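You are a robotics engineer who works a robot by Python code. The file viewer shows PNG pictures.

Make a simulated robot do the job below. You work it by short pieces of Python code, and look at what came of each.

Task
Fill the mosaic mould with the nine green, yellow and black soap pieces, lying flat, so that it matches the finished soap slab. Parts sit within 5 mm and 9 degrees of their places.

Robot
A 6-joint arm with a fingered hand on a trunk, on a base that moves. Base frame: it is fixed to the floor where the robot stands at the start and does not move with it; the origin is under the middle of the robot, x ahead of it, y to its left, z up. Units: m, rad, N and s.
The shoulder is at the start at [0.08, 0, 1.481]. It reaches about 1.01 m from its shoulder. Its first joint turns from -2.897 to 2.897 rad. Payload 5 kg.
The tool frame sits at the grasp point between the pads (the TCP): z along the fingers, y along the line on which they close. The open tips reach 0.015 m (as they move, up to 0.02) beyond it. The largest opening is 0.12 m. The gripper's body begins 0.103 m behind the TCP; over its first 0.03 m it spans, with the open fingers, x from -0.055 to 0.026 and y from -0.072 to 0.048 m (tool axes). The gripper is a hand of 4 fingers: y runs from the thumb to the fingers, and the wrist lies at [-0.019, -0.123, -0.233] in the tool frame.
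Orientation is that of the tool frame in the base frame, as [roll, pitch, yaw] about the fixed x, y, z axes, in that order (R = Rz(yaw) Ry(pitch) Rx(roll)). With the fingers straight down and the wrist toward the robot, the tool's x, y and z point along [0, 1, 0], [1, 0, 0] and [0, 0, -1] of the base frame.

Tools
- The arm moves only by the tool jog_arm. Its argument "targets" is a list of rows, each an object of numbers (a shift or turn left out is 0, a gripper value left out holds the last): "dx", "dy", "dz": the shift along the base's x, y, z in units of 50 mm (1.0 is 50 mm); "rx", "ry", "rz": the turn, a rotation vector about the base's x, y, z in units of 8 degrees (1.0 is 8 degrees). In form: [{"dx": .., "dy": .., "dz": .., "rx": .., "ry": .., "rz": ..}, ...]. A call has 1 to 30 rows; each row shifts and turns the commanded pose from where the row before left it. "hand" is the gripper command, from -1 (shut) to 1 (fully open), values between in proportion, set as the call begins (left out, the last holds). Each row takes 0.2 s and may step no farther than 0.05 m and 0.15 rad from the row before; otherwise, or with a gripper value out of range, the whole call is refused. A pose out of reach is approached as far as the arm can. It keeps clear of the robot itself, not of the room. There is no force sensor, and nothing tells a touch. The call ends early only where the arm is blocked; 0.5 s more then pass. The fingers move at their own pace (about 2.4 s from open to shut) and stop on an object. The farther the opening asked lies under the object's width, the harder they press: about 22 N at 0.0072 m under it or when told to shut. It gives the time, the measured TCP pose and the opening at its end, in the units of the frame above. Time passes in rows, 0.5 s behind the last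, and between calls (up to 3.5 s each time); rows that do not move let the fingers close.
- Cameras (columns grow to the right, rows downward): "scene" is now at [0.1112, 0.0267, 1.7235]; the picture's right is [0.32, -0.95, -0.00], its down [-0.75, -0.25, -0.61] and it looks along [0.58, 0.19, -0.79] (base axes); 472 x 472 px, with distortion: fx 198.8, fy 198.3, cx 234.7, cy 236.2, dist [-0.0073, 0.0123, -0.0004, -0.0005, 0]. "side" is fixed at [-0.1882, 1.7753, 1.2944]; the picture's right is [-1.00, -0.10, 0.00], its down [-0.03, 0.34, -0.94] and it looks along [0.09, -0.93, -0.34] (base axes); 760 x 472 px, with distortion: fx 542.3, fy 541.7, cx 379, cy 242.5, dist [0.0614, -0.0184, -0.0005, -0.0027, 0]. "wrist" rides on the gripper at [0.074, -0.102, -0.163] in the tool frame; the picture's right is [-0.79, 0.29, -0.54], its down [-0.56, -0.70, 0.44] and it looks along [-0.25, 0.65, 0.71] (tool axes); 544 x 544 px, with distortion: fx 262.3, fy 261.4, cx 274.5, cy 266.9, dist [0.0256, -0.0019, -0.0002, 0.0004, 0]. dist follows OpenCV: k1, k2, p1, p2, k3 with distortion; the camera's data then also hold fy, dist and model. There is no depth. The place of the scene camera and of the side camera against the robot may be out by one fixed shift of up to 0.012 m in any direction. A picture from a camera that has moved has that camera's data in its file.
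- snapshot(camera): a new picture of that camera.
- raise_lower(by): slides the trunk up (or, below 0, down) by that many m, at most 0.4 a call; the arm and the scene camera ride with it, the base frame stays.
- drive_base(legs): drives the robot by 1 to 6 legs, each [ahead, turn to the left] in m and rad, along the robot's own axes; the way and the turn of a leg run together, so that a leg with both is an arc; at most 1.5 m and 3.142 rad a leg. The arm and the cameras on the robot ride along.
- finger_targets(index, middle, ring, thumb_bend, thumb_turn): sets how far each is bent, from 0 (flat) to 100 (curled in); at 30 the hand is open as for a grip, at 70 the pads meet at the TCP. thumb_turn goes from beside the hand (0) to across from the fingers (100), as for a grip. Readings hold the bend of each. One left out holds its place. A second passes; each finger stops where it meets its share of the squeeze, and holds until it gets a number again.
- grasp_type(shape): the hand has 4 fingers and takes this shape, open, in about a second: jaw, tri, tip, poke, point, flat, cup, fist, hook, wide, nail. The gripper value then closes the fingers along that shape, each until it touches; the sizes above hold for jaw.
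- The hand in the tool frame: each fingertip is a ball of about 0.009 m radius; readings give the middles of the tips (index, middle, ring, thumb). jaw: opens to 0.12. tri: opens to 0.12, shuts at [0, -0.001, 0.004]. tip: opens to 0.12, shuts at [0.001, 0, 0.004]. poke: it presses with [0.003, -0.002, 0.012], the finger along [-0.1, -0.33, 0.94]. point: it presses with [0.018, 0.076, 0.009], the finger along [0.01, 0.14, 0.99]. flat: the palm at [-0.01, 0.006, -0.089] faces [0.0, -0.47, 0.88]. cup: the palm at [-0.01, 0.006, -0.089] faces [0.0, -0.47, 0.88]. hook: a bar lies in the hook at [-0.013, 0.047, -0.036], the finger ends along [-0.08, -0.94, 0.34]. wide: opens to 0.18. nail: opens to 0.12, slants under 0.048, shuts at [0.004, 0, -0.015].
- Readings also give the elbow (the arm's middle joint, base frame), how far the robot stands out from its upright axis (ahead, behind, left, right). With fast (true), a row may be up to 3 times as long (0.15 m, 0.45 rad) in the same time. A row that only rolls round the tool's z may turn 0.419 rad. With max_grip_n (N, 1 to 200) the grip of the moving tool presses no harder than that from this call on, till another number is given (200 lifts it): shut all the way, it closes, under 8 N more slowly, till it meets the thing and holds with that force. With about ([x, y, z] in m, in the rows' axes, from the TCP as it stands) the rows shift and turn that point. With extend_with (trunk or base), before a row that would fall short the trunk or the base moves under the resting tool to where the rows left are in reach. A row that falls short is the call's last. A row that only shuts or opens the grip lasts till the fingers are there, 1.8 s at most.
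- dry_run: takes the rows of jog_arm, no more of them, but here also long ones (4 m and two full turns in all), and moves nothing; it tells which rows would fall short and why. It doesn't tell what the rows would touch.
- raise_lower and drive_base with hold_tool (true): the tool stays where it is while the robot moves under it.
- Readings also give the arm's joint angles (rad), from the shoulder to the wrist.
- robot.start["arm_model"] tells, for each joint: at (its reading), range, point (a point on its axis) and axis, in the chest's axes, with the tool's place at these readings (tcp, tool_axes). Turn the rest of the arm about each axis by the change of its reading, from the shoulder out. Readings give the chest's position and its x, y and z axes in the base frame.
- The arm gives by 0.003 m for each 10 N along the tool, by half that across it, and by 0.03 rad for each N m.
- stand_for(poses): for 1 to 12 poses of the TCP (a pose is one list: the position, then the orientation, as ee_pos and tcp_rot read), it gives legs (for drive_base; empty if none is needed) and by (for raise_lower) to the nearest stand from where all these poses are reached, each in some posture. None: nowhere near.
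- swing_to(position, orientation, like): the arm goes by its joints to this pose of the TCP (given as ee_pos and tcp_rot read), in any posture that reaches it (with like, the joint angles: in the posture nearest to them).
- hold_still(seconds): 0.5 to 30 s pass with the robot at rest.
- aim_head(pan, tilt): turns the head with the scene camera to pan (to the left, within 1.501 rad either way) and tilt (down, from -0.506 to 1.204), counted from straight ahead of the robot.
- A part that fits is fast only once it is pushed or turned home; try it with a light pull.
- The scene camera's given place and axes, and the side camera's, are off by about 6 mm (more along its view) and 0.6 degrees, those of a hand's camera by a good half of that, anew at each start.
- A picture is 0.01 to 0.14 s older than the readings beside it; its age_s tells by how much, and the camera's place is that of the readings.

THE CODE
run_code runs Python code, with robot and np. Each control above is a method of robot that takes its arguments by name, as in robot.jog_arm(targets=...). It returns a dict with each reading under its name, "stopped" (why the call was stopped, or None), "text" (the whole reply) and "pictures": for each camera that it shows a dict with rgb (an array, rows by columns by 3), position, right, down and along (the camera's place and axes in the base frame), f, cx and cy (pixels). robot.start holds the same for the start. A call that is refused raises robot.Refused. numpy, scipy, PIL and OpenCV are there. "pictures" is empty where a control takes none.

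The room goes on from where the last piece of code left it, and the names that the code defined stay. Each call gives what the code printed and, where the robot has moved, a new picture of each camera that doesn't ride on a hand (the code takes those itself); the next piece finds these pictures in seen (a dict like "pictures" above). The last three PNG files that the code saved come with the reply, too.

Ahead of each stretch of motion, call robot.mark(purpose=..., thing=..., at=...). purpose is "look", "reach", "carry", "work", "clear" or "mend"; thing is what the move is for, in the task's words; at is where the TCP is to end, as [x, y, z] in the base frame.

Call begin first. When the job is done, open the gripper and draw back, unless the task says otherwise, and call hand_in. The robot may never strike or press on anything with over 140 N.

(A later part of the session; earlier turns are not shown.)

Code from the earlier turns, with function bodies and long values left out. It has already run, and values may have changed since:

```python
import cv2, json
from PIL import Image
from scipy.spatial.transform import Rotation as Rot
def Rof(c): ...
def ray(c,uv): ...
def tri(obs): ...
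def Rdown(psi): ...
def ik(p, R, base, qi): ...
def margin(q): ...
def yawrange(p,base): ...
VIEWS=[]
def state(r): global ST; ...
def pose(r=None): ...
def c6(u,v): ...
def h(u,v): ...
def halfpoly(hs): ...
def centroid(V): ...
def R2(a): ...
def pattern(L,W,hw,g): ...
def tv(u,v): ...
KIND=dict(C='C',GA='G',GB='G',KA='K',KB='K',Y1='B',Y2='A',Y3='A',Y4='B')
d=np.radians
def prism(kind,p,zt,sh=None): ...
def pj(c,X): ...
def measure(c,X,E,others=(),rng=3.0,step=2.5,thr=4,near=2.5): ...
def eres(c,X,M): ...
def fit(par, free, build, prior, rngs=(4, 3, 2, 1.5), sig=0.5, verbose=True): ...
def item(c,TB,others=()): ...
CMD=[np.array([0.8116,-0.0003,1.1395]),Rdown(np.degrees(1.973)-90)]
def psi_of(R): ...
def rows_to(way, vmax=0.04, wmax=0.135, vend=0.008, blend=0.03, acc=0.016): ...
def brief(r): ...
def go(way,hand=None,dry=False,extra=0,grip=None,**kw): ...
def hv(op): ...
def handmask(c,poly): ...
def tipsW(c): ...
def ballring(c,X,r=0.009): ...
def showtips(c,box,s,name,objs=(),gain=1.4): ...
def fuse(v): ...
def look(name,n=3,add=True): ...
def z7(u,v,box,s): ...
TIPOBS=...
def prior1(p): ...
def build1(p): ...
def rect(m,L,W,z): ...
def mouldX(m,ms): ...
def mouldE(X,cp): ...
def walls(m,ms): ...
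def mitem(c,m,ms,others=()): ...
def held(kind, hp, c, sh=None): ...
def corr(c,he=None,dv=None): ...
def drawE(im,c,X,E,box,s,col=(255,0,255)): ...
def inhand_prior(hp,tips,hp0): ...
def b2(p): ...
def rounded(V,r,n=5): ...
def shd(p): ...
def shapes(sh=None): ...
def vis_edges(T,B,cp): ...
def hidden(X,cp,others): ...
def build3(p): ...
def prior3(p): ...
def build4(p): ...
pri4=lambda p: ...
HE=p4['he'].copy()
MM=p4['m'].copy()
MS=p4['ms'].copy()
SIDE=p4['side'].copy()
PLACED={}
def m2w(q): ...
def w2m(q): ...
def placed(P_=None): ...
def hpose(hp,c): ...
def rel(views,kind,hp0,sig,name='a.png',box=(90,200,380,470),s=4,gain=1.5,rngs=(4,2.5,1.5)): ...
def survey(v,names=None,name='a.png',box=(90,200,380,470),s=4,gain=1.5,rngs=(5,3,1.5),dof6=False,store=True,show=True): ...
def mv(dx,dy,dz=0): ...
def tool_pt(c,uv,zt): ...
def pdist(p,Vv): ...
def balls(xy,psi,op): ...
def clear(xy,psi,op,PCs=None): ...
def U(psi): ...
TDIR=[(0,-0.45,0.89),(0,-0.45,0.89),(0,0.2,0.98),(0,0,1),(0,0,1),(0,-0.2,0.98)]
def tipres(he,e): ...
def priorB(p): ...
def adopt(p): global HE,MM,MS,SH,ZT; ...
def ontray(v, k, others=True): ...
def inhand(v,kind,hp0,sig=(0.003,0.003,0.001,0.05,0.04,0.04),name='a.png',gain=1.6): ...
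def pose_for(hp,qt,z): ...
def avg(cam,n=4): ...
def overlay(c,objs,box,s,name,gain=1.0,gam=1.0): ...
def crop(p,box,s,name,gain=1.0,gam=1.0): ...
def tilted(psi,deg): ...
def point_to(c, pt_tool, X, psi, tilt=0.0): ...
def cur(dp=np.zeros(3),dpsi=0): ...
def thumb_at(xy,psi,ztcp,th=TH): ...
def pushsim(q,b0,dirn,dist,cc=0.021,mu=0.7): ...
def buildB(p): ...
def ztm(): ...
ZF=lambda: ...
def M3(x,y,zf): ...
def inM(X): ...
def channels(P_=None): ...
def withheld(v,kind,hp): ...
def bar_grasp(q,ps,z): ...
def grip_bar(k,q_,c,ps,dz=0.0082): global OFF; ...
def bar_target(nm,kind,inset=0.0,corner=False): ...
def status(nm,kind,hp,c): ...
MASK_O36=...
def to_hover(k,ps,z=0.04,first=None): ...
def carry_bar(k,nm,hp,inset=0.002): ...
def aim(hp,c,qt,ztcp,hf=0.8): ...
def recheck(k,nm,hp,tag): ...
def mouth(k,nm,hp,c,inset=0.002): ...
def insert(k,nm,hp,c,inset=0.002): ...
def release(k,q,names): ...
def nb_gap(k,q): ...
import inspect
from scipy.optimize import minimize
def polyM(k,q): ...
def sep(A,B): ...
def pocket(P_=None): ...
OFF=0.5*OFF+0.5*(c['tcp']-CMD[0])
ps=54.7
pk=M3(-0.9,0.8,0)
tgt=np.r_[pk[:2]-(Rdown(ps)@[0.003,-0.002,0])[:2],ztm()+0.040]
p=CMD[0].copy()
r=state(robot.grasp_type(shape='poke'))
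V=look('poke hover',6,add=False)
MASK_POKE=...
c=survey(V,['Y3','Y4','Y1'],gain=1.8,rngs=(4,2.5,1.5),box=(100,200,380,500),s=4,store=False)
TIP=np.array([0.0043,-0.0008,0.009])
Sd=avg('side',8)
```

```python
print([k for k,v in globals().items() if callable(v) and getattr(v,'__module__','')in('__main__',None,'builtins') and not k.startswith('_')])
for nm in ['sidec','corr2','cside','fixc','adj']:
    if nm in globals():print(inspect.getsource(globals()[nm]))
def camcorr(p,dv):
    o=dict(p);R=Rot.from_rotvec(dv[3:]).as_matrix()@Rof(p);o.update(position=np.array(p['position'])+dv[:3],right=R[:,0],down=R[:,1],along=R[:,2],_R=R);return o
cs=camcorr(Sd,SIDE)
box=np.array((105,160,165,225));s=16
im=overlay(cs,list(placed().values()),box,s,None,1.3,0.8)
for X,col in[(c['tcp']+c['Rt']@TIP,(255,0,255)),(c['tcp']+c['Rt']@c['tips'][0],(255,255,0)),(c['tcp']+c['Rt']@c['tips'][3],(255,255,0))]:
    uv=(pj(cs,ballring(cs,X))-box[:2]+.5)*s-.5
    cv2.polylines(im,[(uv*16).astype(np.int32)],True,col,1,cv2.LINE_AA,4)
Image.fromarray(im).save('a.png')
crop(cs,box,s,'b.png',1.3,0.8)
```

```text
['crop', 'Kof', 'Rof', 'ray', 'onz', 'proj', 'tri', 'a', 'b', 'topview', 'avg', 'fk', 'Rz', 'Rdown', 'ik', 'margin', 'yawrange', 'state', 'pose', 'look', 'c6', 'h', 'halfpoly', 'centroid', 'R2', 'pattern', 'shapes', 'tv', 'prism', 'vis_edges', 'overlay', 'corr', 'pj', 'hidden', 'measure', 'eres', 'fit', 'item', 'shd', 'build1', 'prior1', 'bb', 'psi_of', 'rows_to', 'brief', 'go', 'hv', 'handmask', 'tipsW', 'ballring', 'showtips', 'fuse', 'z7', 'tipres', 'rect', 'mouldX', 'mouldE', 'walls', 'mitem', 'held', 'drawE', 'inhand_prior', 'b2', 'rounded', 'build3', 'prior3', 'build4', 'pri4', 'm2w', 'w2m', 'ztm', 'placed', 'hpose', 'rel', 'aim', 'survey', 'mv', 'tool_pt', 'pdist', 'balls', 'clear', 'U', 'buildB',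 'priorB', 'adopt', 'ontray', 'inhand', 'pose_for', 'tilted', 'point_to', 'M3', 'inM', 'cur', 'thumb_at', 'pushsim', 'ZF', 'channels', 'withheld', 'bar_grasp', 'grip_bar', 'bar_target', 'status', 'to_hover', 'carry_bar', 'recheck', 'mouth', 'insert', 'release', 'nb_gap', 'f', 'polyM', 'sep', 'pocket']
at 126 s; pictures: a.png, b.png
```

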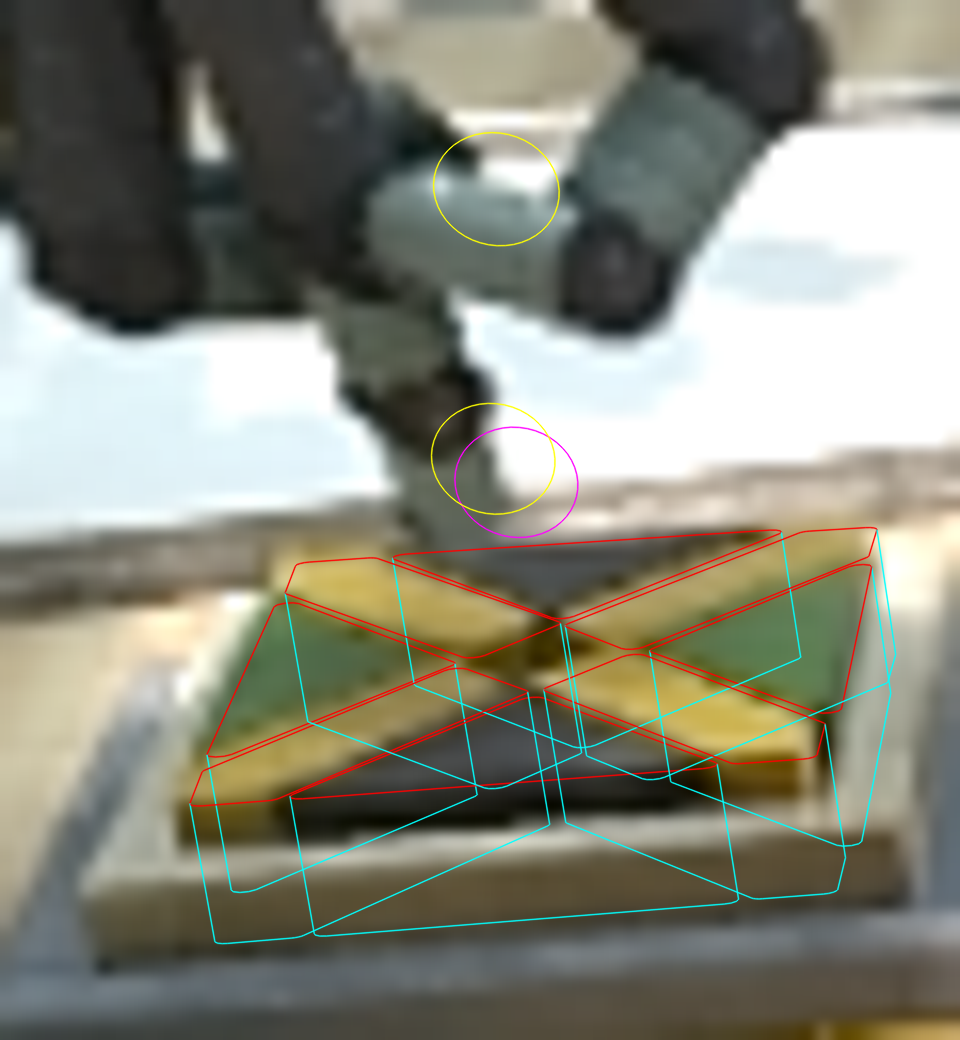

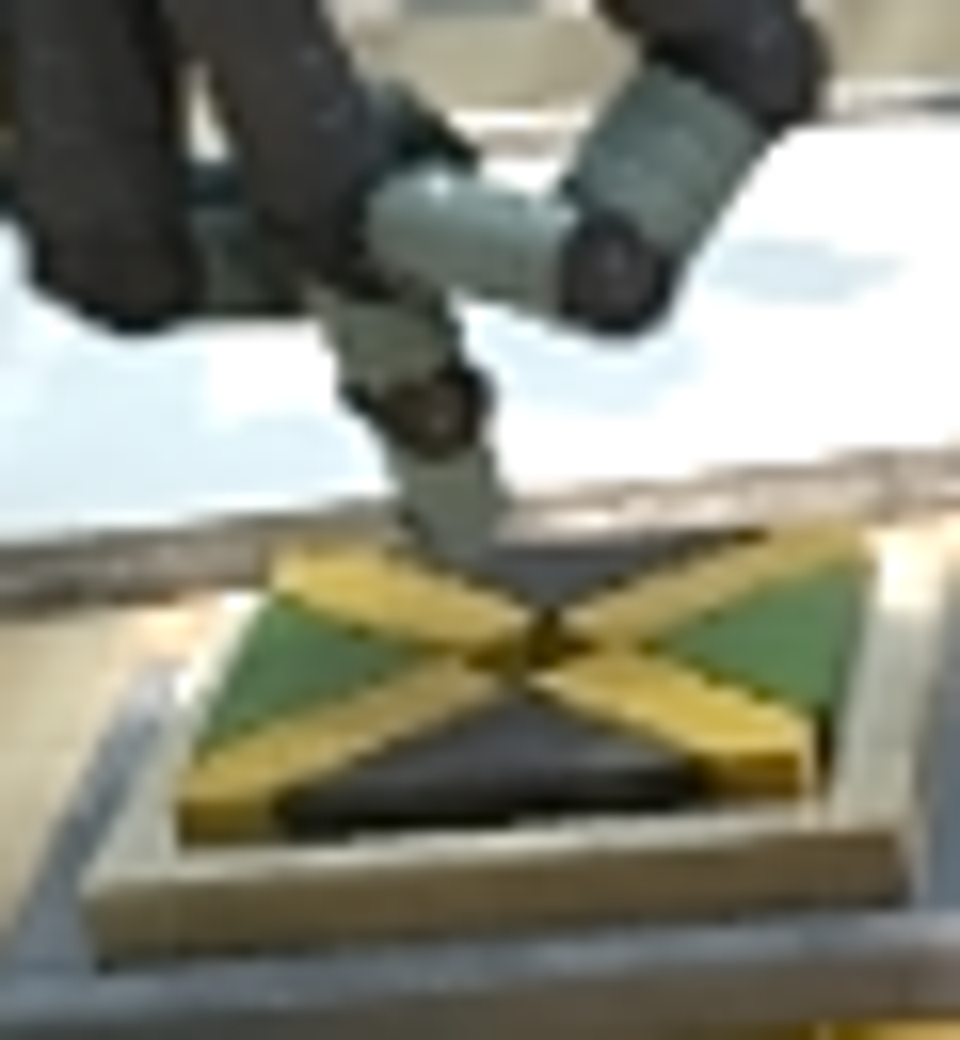

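```python
print(HE)
Sd=avg('side',24)
print({k:v for k,v in Sd.items() if k!='rgb'})
crop(Sd,(115,160,155,200),24,'a.png',1.5,0.8)
crop(c,(235,255,315,375),9,'b.png',2.2,0.7)
```

```text
[-0.0009 -0.0016 -0.0013  0.0041 -0.0024  0.0028]
{'position': array([-0.1882,  1.7753,  1.2944]), 'right': array([-0.9951, -0.0992,  0.    ]), 'down': array([-0.0341,  0.3424, -0.9389]), 'along': array([ 0.0932, -0.9343, -0.3441]), 'f': 542.3, 'cx': 379.0, 'cy': 242.5, 'fy': 541.7, 'dist': array([ 0.0614, -0.0184, -0.0005, -0.0027,  0.    ]), 'model': 'radial', 'age_s': 0.12}
at 126 s; pictures: a.png, b.png
```

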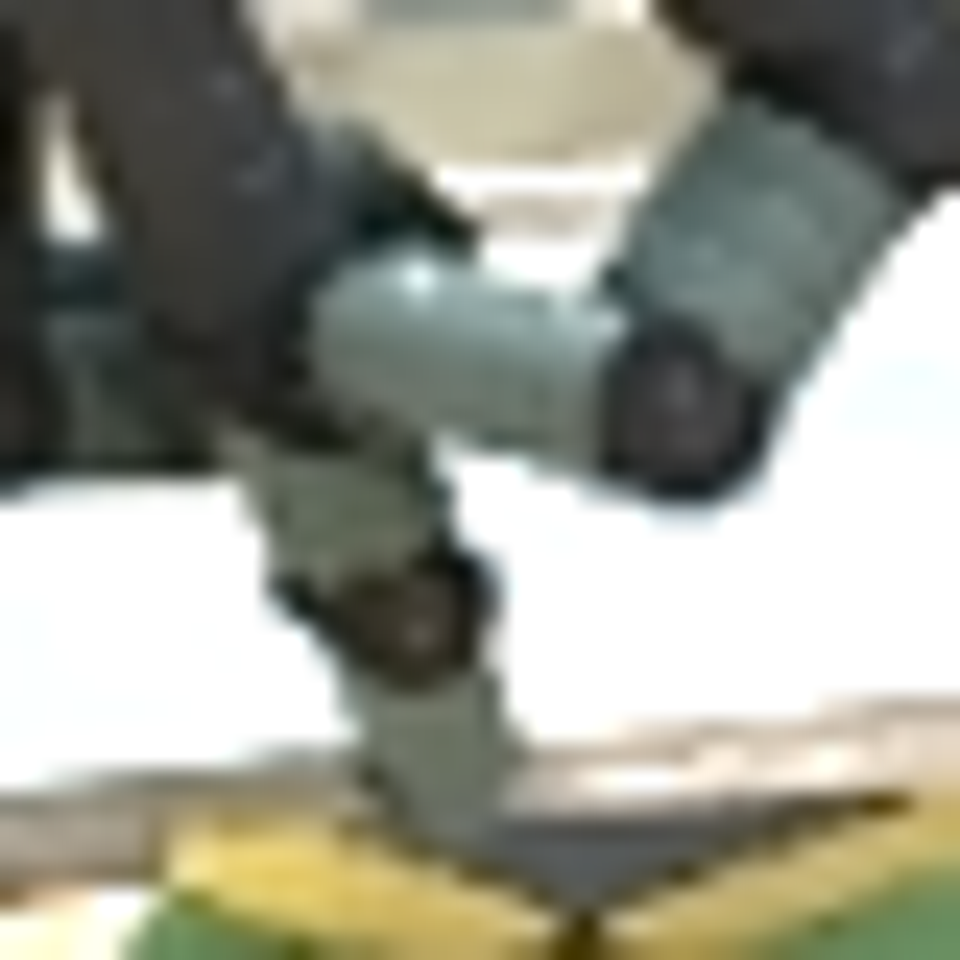

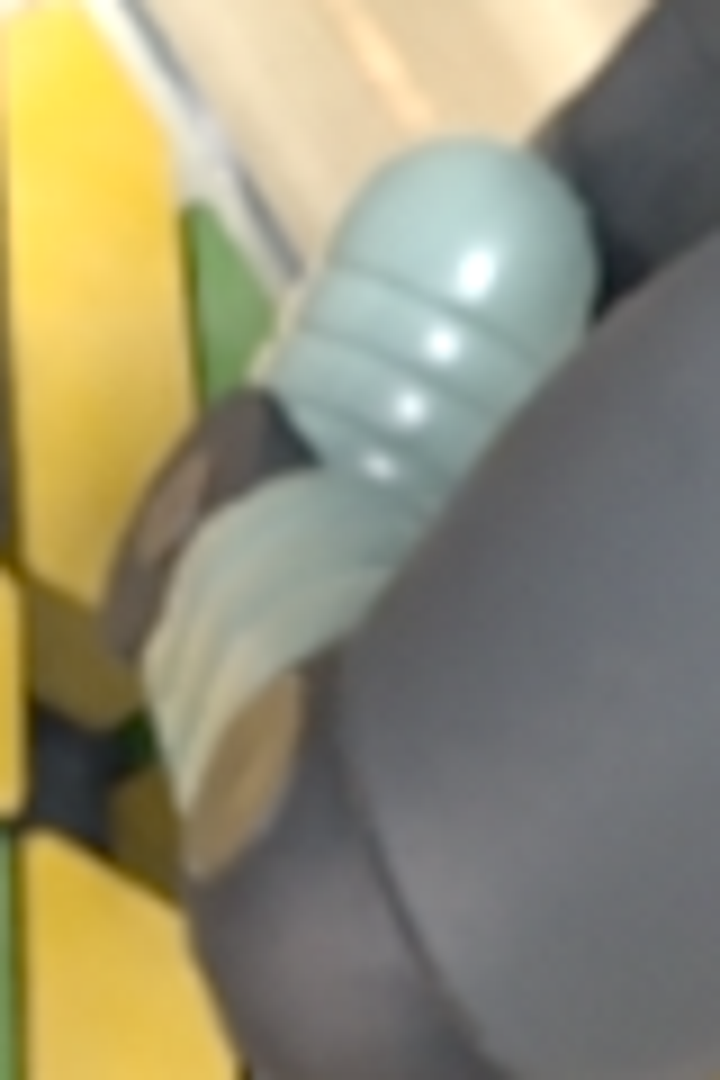

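```python
pl=placed()
def bbS(p):
    cs=camcorr(Sd,p['dv'])
    return [mitem(cs,MM,MS,list(pl.values()))]+[item(cs,pl[k],[pl[j] for j in pl if j!=k]+walls(MM,MS)) for k in pl]
p=fit(dict(dv=SIDE.copy()),['dv'],bbS,lambda p:(p['dv']-SIDE)/np.r_[[0.002]*3,[0.004]*3],rngs=(2,1.5,1.2))
print(p['dv'],SIDE)
cs=camcorr(Sd,p['dv'])
uw=np.array([235+(468+.5)/9-.5,255+(262+.5)/9-.5]);us=np.array([115+(395+.5)/24-.5,160+(335+.5)/24-.5])
X,res=tri([(c,uw),(cs,us)]);print('thumb tool',((X-c['tcp'])@c['Rt']*1000).round(1),res,'reading',c['tips'][3]*1000)
print('depth from size', 0.009*262/(130/9.))
print('depth tri',(X-c['position'])@c['along'])
# index tip from the side picture
ui=np.array([115+(445+.5)/24-.5,160+(775+.5)/24-.5])
dd=ray(cs,ui)[0];E=c['tcp']+c['Rt']@TIP;t=(E-cs['position'])@dd
for dt in(-0.01,-0.005,0,0.005,0.01):
    Xi=cs['position']+dd*(t+dt);print(dt,((Xi-c['tcp'])@c['Rt']*1000).round(1),inM(Xi))
box=np.array((105,160,165,225));s=16
im=overlay(cs,list(placed().values()),box,s,None,1.3,0.8)
for X_,col in[(E,(255,0,255)),(X,(0,255,0)),(c['tcp']+c['Rt']@c['tips'][0],(255,255,0)),(c['tcp']+c['Rt']@c['tips'][3],(255,255,0))]:
    uv=(pj(cs,ballring(cs,X_))-box[:2]+.5)*s-.5
    cv2.polylines(im,[(uv*16).astype(np.int32)],True,col,1,cv2.LINE_AA,4)
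Image.fromarray(im).save('a.png')
S=avg('scene',12);crop(S,(195,225,265,290),14,'b.png',1.6,0.8)
```

```text
n 99 median px 0.163 cost 5.0
[ 0.0017  0.0012 -0.0023  0.0062  0.0025 -0.0034] [ 0.0019  0.0016 -0.0026  0.0056  0.0019 -0.0023]
thumb tool [ 18.4  10.3 -36.7] [array([ 1.5, -0.8]), array([0.4, 0.3])] reading [ 18.4   1.1 -42.4]
depth from size 0.16324615384615382
depth tri 0.17830421337210547
-0.01 [11.3 10.6 12.1] [-14.6   6.8  49.9]
-0.005 [ 6.9  8.6 13.3] [-9.8  7.4 48.7]
0 [ 2.5  6.6 14.6] [-5.   8.  47.5]
0.005 [-1.9  4.6 15.8] [-0.2  8.6 46.2]
0.01 [-6.3  2.6 17. ] [ 4.6  9.2 45. ]
at 126 s; pictures: a.png, b.png
```

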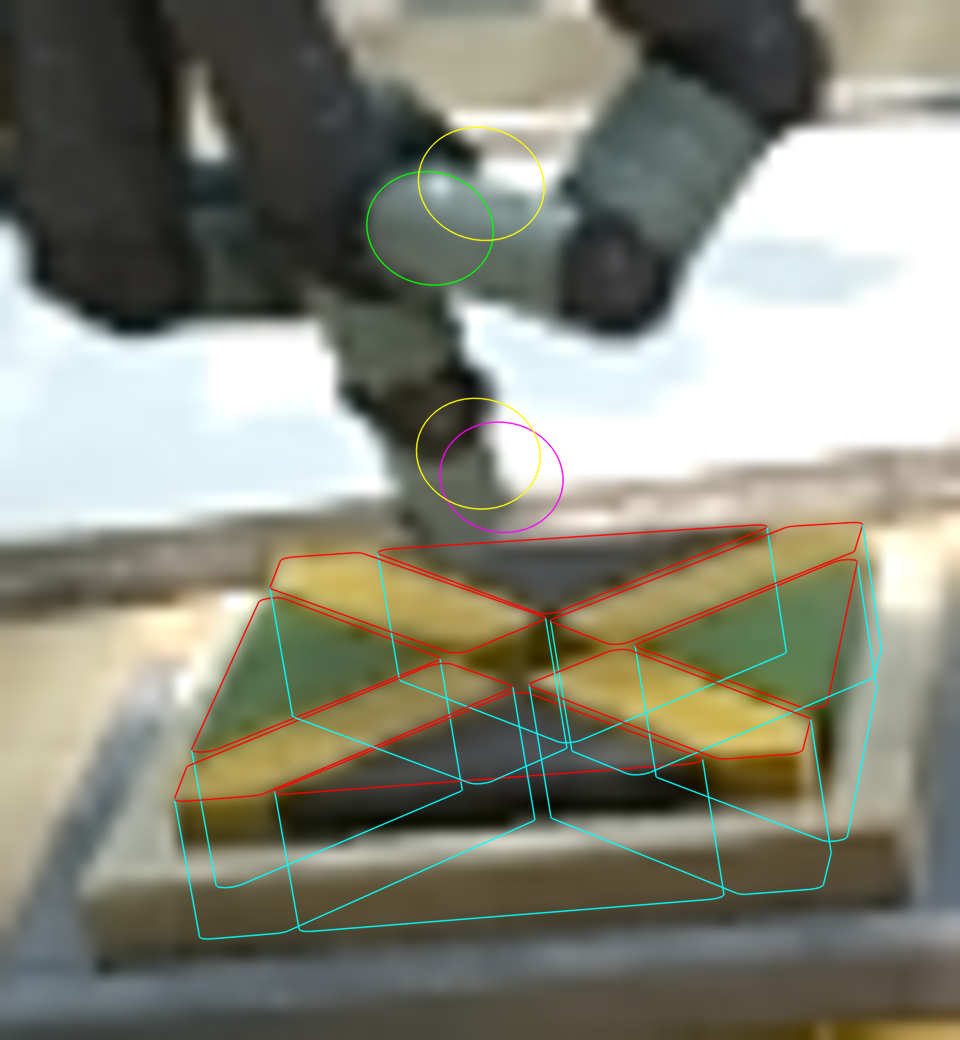

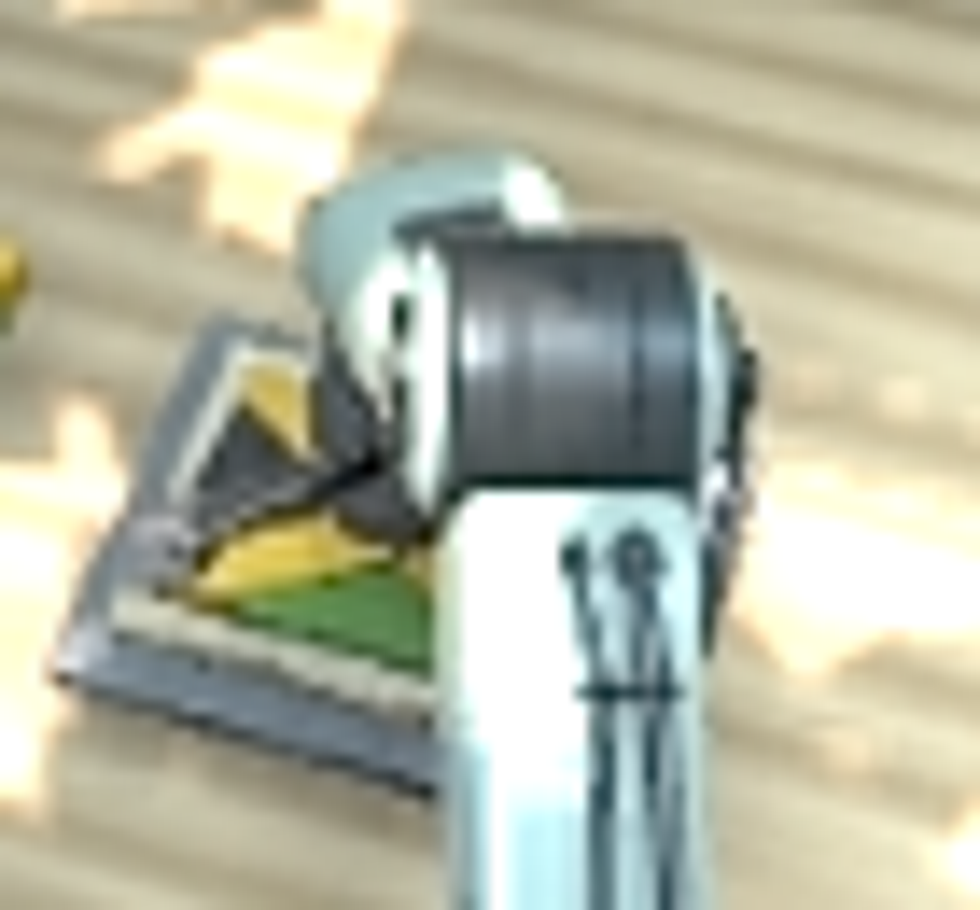

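```python
box=np.array((95,75,205,215));s=8
im=overlay(cs,list(placed().values()),box,s,None,1.8,0.7)
def mk(im,cs,X,box,s,col,r=5):
    uv=(pj(cs,np.array([X]))[0]-box[:2]+.5)*s-.5;cv2.circle(im,tuple(uv.round().astype(int).tolist()),r,col,2)
mk(im,cs,c['position'],box,s,(255,0,0));mk(im,cs,c['position']-0.02*c['along'],box,s,(255,128,0),3)
mk(im,cs,c['tcp']+c['Rt']@[-0.019,-0.123,-0.233],box,s,(0,0,255))
for t in c['tips']:mk(im,cs,c['tcp']+c['Rt']@t,box,s,(255,255,0))
Image.fromarray(im).save('a.png')
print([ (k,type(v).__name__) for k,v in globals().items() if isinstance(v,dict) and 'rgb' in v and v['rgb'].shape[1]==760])
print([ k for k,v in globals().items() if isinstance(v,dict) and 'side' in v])
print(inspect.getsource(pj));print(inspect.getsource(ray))
print(ST['text'])
print(c['tcp'],c['position'],ztm(),ZF())
```

```text
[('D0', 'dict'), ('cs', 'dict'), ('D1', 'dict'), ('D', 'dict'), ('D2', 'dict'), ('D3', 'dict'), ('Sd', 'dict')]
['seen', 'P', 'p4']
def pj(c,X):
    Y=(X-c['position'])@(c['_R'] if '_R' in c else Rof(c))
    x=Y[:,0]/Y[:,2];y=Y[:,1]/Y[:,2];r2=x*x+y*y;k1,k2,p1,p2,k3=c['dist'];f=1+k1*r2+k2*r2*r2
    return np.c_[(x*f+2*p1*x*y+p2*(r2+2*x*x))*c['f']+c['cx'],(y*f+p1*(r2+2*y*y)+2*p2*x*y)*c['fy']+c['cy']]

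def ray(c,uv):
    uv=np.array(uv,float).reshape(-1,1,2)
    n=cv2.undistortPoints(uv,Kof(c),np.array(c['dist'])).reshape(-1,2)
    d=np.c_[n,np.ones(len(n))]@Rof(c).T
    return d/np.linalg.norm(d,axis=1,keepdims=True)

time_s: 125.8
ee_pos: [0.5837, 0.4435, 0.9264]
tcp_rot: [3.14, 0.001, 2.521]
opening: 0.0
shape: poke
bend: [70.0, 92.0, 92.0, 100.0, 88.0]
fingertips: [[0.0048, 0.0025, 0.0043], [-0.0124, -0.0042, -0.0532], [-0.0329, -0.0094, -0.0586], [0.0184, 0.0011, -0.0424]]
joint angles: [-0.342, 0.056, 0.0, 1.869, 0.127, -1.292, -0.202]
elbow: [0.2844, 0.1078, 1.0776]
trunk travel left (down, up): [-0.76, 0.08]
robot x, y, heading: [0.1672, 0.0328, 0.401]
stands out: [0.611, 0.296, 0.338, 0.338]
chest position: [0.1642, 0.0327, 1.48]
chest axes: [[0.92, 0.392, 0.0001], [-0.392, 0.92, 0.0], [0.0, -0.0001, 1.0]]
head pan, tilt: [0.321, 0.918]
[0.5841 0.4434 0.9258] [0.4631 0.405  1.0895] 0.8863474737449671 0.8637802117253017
at 126 s; pictures: a.png
```

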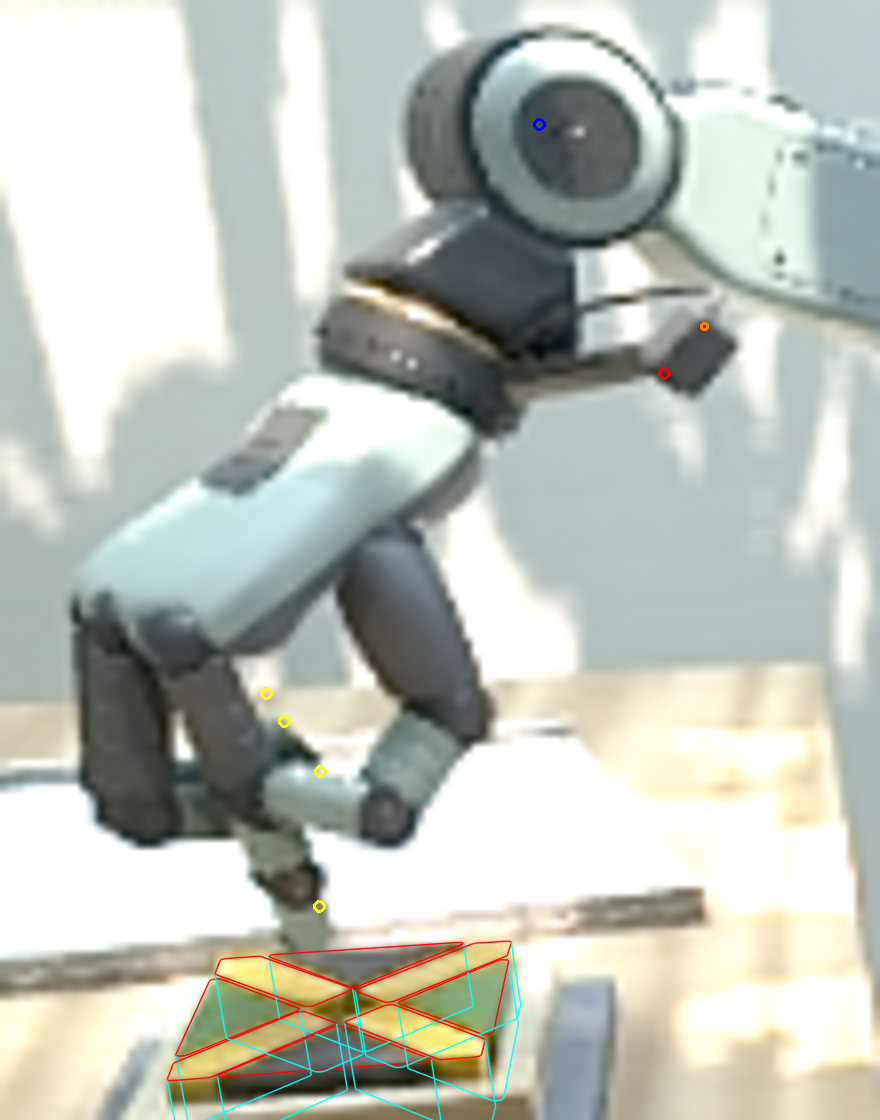

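```python
for nm in ['D0','D1','D','D2','D3']:
    v=globals()[nm];print(nm,[k for k in v if k not in('rgb','position','right','down','along','f','cx','cy','fy','dist','model')])
ims=[overlay(globals()[nm],[],(40,90,220,250),4,None,1.5,0.7) for nm in ['D1','D','D2','D3']]
Image.fromarray(np.concatenate([np.concatenate(ims[:2],1),np.concatenate(ims[2:],1)],0)).save('a.png')
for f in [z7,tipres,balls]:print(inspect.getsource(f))
print([(i,v['name'],v['tips'][0].round(4).tolist()) for i,v in enumerate(VIEWS)])
```

```text
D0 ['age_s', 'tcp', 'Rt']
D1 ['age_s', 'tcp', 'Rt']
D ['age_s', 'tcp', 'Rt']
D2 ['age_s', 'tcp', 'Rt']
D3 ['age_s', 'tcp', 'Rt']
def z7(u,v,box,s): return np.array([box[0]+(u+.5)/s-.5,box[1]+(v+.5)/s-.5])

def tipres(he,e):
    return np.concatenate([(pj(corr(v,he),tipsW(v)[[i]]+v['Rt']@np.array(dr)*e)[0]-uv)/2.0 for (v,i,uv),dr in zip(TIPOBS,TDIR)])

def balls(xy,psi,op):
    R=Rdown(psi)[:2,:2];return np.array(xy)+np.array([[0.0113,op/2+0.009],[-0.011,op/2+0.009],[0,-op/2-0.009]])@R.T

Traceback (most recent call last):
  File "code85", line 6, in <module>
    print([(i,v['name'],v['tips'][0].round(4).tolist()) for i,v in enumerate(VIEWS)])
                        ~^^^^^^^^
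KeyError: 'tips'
at 126 s; pictures: a.png
```

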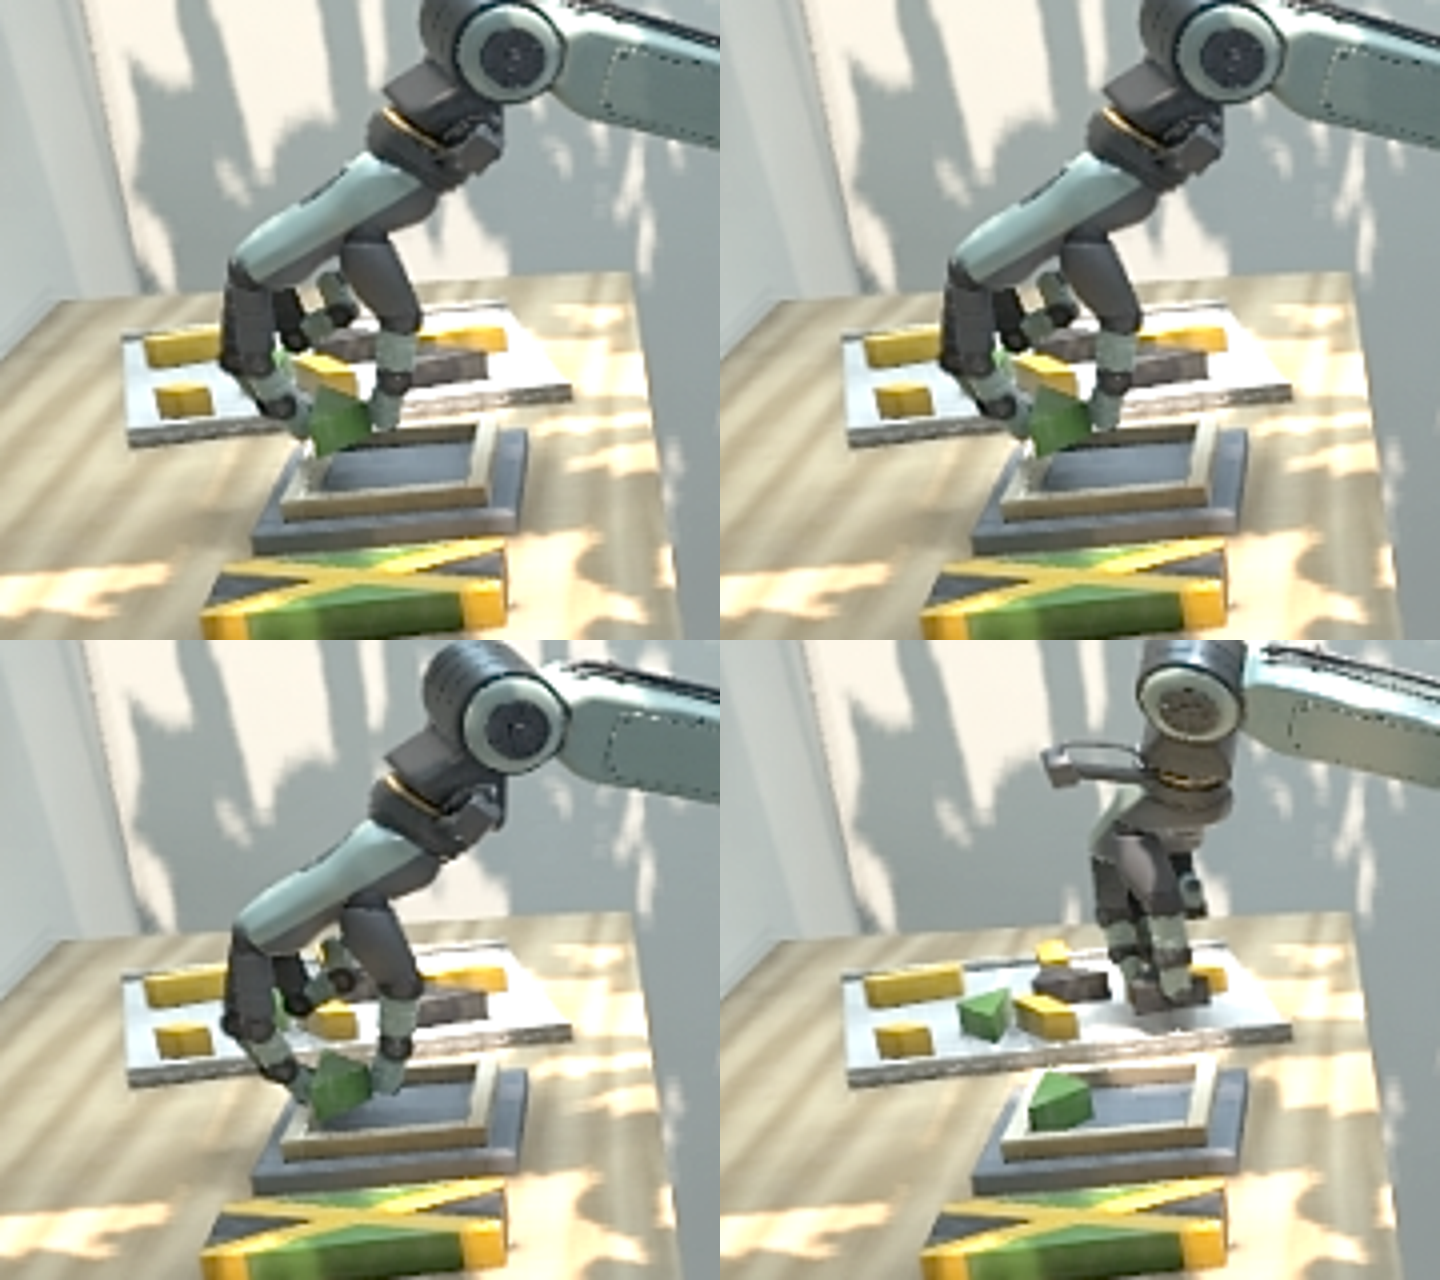

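```python
for i,v in enumerate(VIEWS):
    if 'tips' in v:
        for nm in['D1','D2','D3']:
            e=np.linalg.norm(v['tcp']-globals()[nm]['tcp'])
            if e<0.002:print(i,v['name'],nm,round(e*1000,1),v['tips'].tolist())
ims=[]
for nm in['D1','D2']:
    Dn=globals()[nm];cand=[v for v in VIEWS if 'tips' in v];v=min(cand,key=lambda v:np.linalg.norm(v['tcp']-Dn['tcp']))
    cw=corr(v,HE,v.get('dv'))
    def bbS(p):
        cs_=camcorr(Dn,p['dv']);return [mitem(cs_,MM,MS,[])]
    cs1=camcorr(Dn,p['dv'])
    box=np.array((90,150,175,230));s=11
    im=overlay(cs1,[],box,s,None,1.5,0.7);Xm=mouldX(MM,MS);drawE(im,cs1,Xm,[e for e in mouldE(Xm,cs1['position'])],box,s)
    for t in v['tips']:
        uv=(pj(cs1,ballring(cs1,cw['tcp']+cw['Rt']@t))-box[:2]+.5)*s-.5
        cv2.polylines(im,[(uv*16).astype(np.int32)],True,(255,255,0),1,cv2.LINE_AA,4)
    ims.append(im);print(nm,v['name'],v['tips'],psi_of(cw['Rt']))
Image.fromarray(ims[0]).save('a.png');Image.fromarray(ims[1]).save('b.png')
```

```text
D1 KB nudged [[ 0.0118  0.0146  0.0064]
 [-0.0122  0.0144  0.0063]
 [-0.0329 -0.0056 -0.0756]
 [-0.0028 -0.0532  0.0037]] 53.025649277044906
D2 KB nudged [[ 0.0118  0.0146  0.0064]
 [-0.0122  0.0144  0.0063]
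 [-0.0329 -0.0056 -0.0756]
 [-0.0028 -0.0532  0.0037]] 53.025649277044906
at 126 s; pictures: a.png, b.png
```

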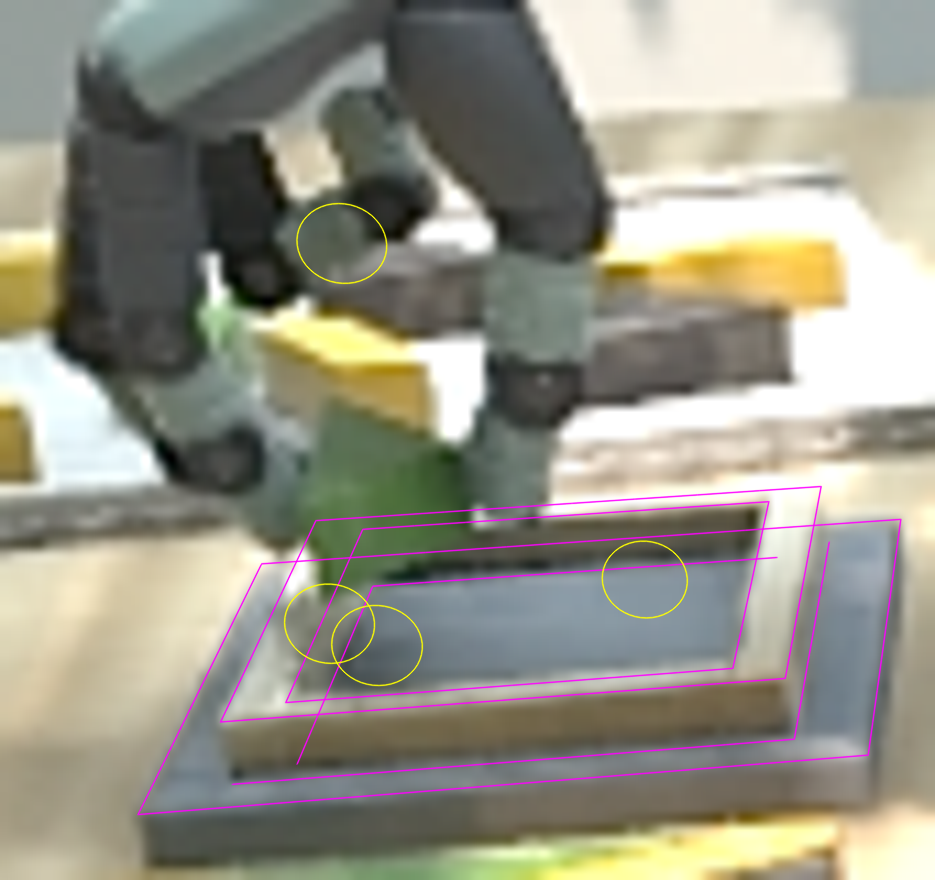

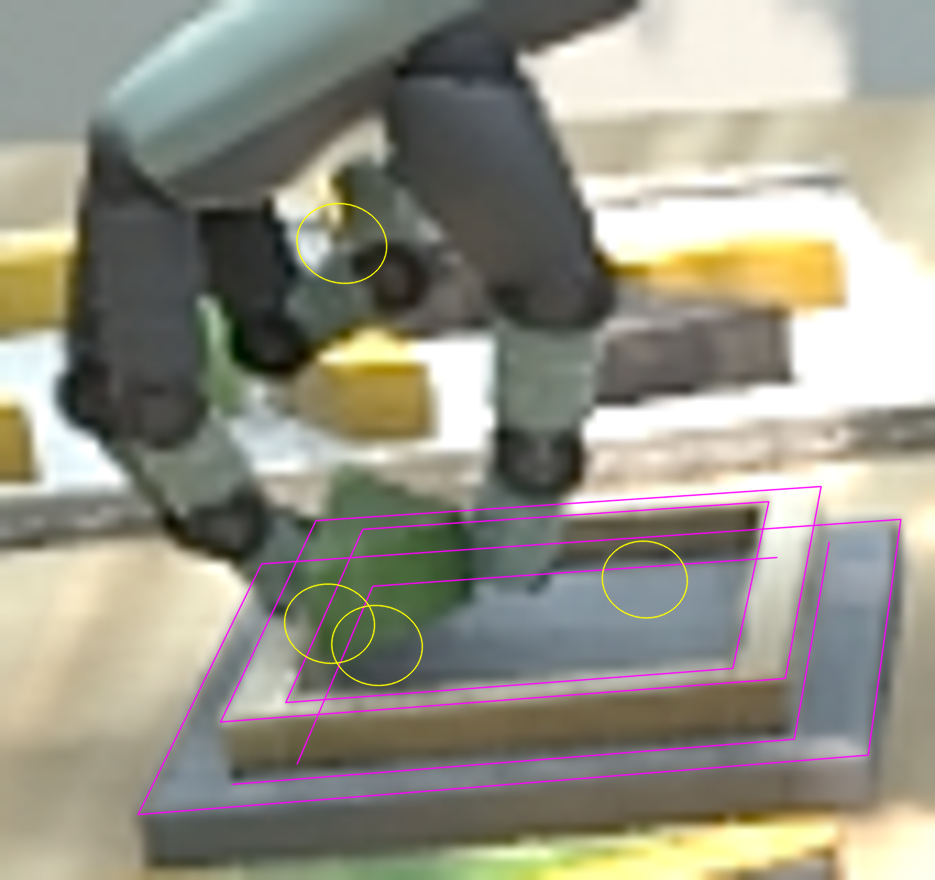

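```python
print([(i,v['name'],'tips' in v) for i,v in enumerate(VIEWS)])
print([(v['name'],i,uv,v['tips'][i]) for v,i,uv in TIPOBS],TDIR)
ims=[]
for nm in['D1','D2']:
    Dn=globals()[nm];cs1=camcorr(Dn,p['dv'])
    box=np.array((90,150,175,230));s=11
    im=overlay(cs1,[],box,s,None,1.5,0.7);Xm=mouldX(MM,MS);drawE(im,cs1,Xm,[e for e in mouldE(Xm,cs1['position']) if e[0]<4],box,s)
    for t in np.array([[0.0104,0.0243,0.0048],[-0.0112,0.0245,0.0048],[-0.0329,-0.0056,-0.0756],[-0.001,-0.0245,0.0035]]):
        uv=(pj(cs1,ballring(cs1,Dn['tcp']+Dn['Rt']@t))-box[:2]+.5)*s-.5
        cv2.polylines(im,[(uv*16).astype(np.int32)],True,(255,255,0),1,cv2.LINE_AA,4)
    ims.append(im);print(nm,Dn['tcp'],psi_of(Dn['Rt']))
Image.fromarray(ims[0]).save('a.png');Image.fromarray(ims[1]).save('b.png')
```

```text
[(0, 'start', False), (1, 'stand', True), (2, 'GA hover', True), (3, 'GB hover', True), (4, 'mould way in', True), (5, 'GB over slot', True), (6, 'GB low', True), (7, 'GB low2', True), (8, 'GB released', True), (9, 'GB nudged', True), (10, 'KB hover', True), (11, 'KB over slot', True), (12, 'KB low', True), (13, 'KB released', True), (14, 'KB nudged', True), (15, 'KB nudged2', True), (16, 'GA hover2', True), (17, 'GA pushed', True), (18, 'GA over slot', True), (19, 'GA low', True), (20, 'GA released', True), (21, 'GA free', True), (22, 'GA free2', True), (23, 'GA seated', True), (24, 'KB reseated', True), (25, 'KA hover', True), (26, 'KA over slot', True), (27, 'KA low', True), (28, 'KA released', True), (29, 'KA seated', True), (30, 'Y4 hover', True), (31, 'Y4 over slot', True), (32, 'Y4 mouth', True), (33, 'Y4 in', True), (34, 'Y4 released', True), (35, 'Y1 hover', True), (36, 'Y1 over slot', True), (37, 'Y1 mouth', True), (38, 'Y1 in', True), (39, 'Y1 released', True), (40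, 'Y3 hover', True), (41, 'Y3 over slot', True), (42, 'Y3 in', True), (43, 'Y3 released', True), (44, 'Y2 hover', True), (45, 'Y2 over slot', True), (46, 'Y2 mouth', True), (47, 'Y2 in', True), (48, 'Y2 released', True)]
[('GA hover', 0, array([269.8571, 291.8571]), array([0.0107, 0.0313, 0.0056])), ('GA hover', 1, array([290.2857, 305.7143]), array([-0.012 ,  0.031 ,  0.0054])), ('GA hover', 3, array([256.    , 366.7143]), array([-0.0004, -0.0321,  0.0037])), ('stand', 0, array([285.2, 264. ]), array([0.0072, 0.0677, 0.0047])), ('stand', 1, array([303.4, 275.4]), array([-0.0138,  0.0689,  0.0051])), ('stand', 3, array([237.6, 428.2]), array([-0.0009, -0.0698,  0.0019]))] [(0, -0.45, 0.89), (0, -0.45, 0.89), (0, 0.2, 0.98), (0, 0, 1), (0, 0, 1), (0, -0.2, 0.98)]
D1 [-0.1882  1.7753  1.2944] 90.0
D2 [-0.1882  1.7753  1.2944] 90.0
at 126 s; pictures: a.png, b.png
```

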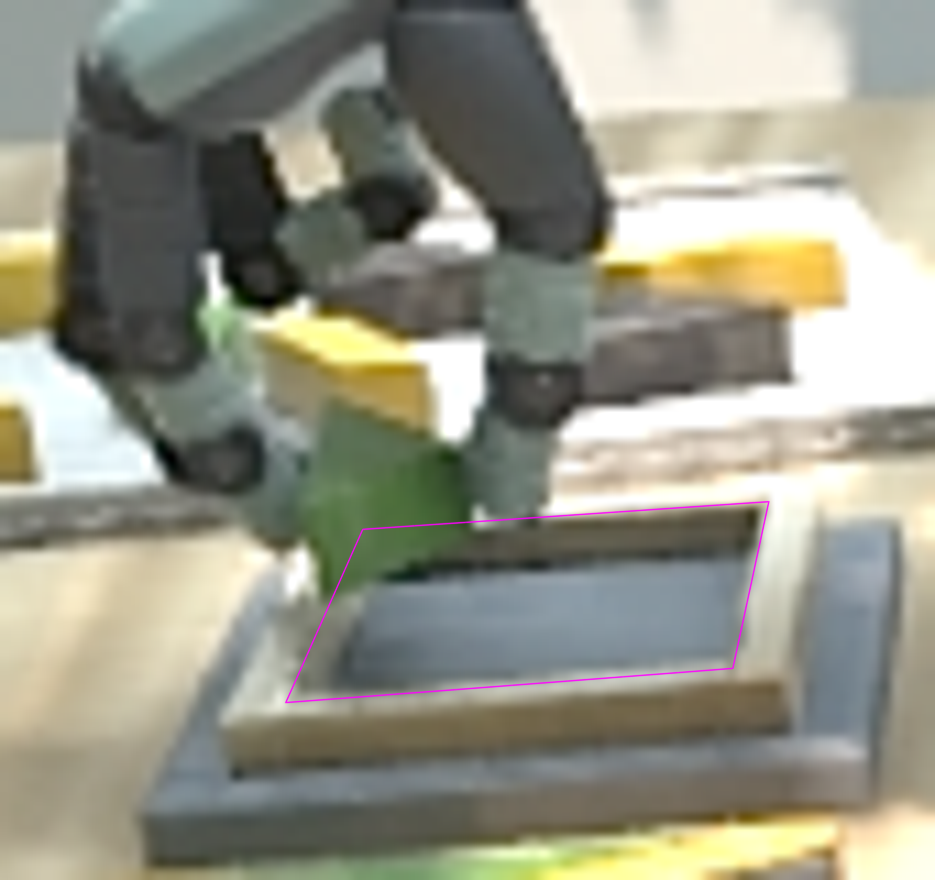

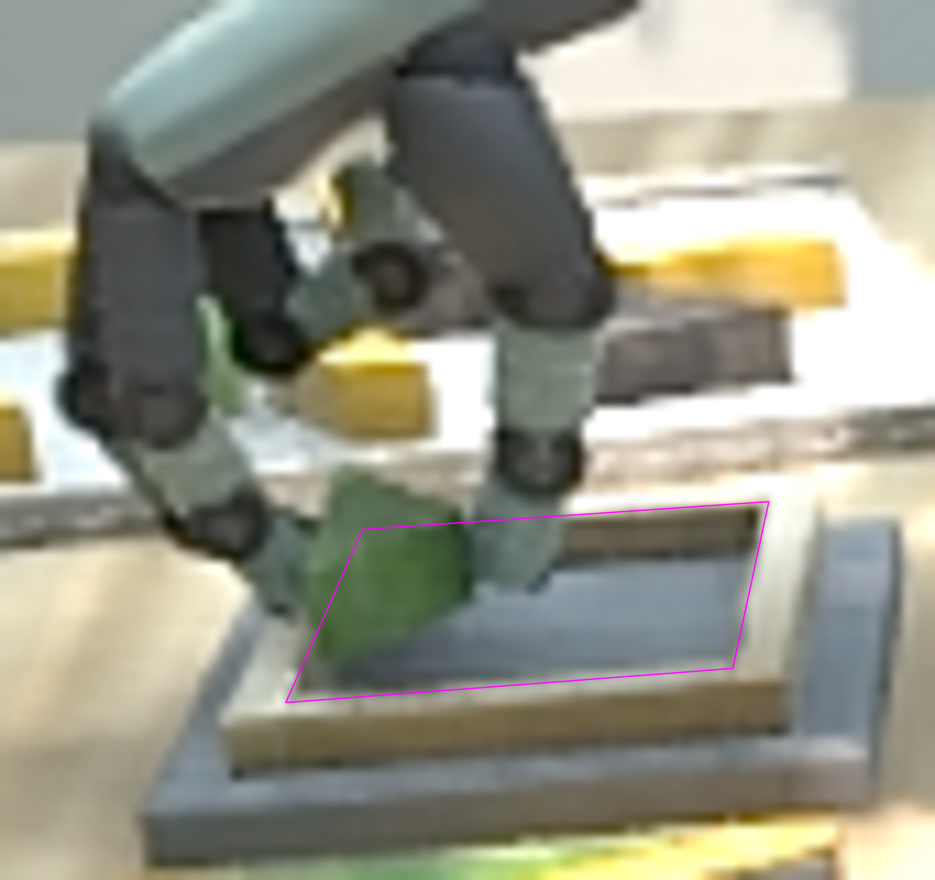

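```python
ims=[]
for nm,i in[('D1',5),('D2',6),('D2',7)]:
    Dn=globals()[nm];cs1=camcorr(Dn,p['dv']);v=VIEWS[i];cw=corr(v,HE,v.get('dv'))
    box=np.array((90,150,175,230));s=11
    im=overlay(cs1,[],box,s,None,1.5,0.7);Xm=mouldX(MM,MS);drawE(im,cs1,Xm,[e for e in mouldE(Xm,cs1['position']) if e[0]<4],box,s)
    for t in v['tips']:
        uv=(pj(cs1,ballring(cs1,cw['tcp']+cw['Rt']@t))-box[:2]+.5)*s-.5
        cv2.polylines(im,[(uv*16).astype(np.int32)],True,(255,255,0),1,cv2.LINE_AA,4)
    ims.append(im);print(nm,v['name'],cw['tcp'],v['tips'],psi_of(cw['Rt']))
for im,n in zip(ims,'abc'):Image.fromarray(im).save(n+'.png')
```

```text
D1 GB over slot [0.6087 0.4529 0.9144] [[ 0.0117  0.0197  0.0046]
 [-0.0107  0.0208  0.0045]
 [-0.0332 -0.0057 -0.0782]
 [ 0.0014 -0.0261  0.0028]] 24.456467740068412
D2 GB low [0.6114 0.4533 0.8981] [[ 0.0123  0.0179  0.0054]
 [-0.011   0.0193  0.0036]
 [-0.0332 -0.0057 -0.0782]
 [-0.0006 -0.0266  0.0041]] 21.86368047632703
D2 GB low2 [0.6106 0.4534 0.8992] [[ 0.0132  0.0192  0.0055]
 [-0.0111  0.0209  0.0032]
 [-0.0332 -0.0057 -0.0782]
 [ 0.0003 -0.0262  0.0042]] 20.754514646220052
at 126 s; pictures: a.png, b.png, c.png
```

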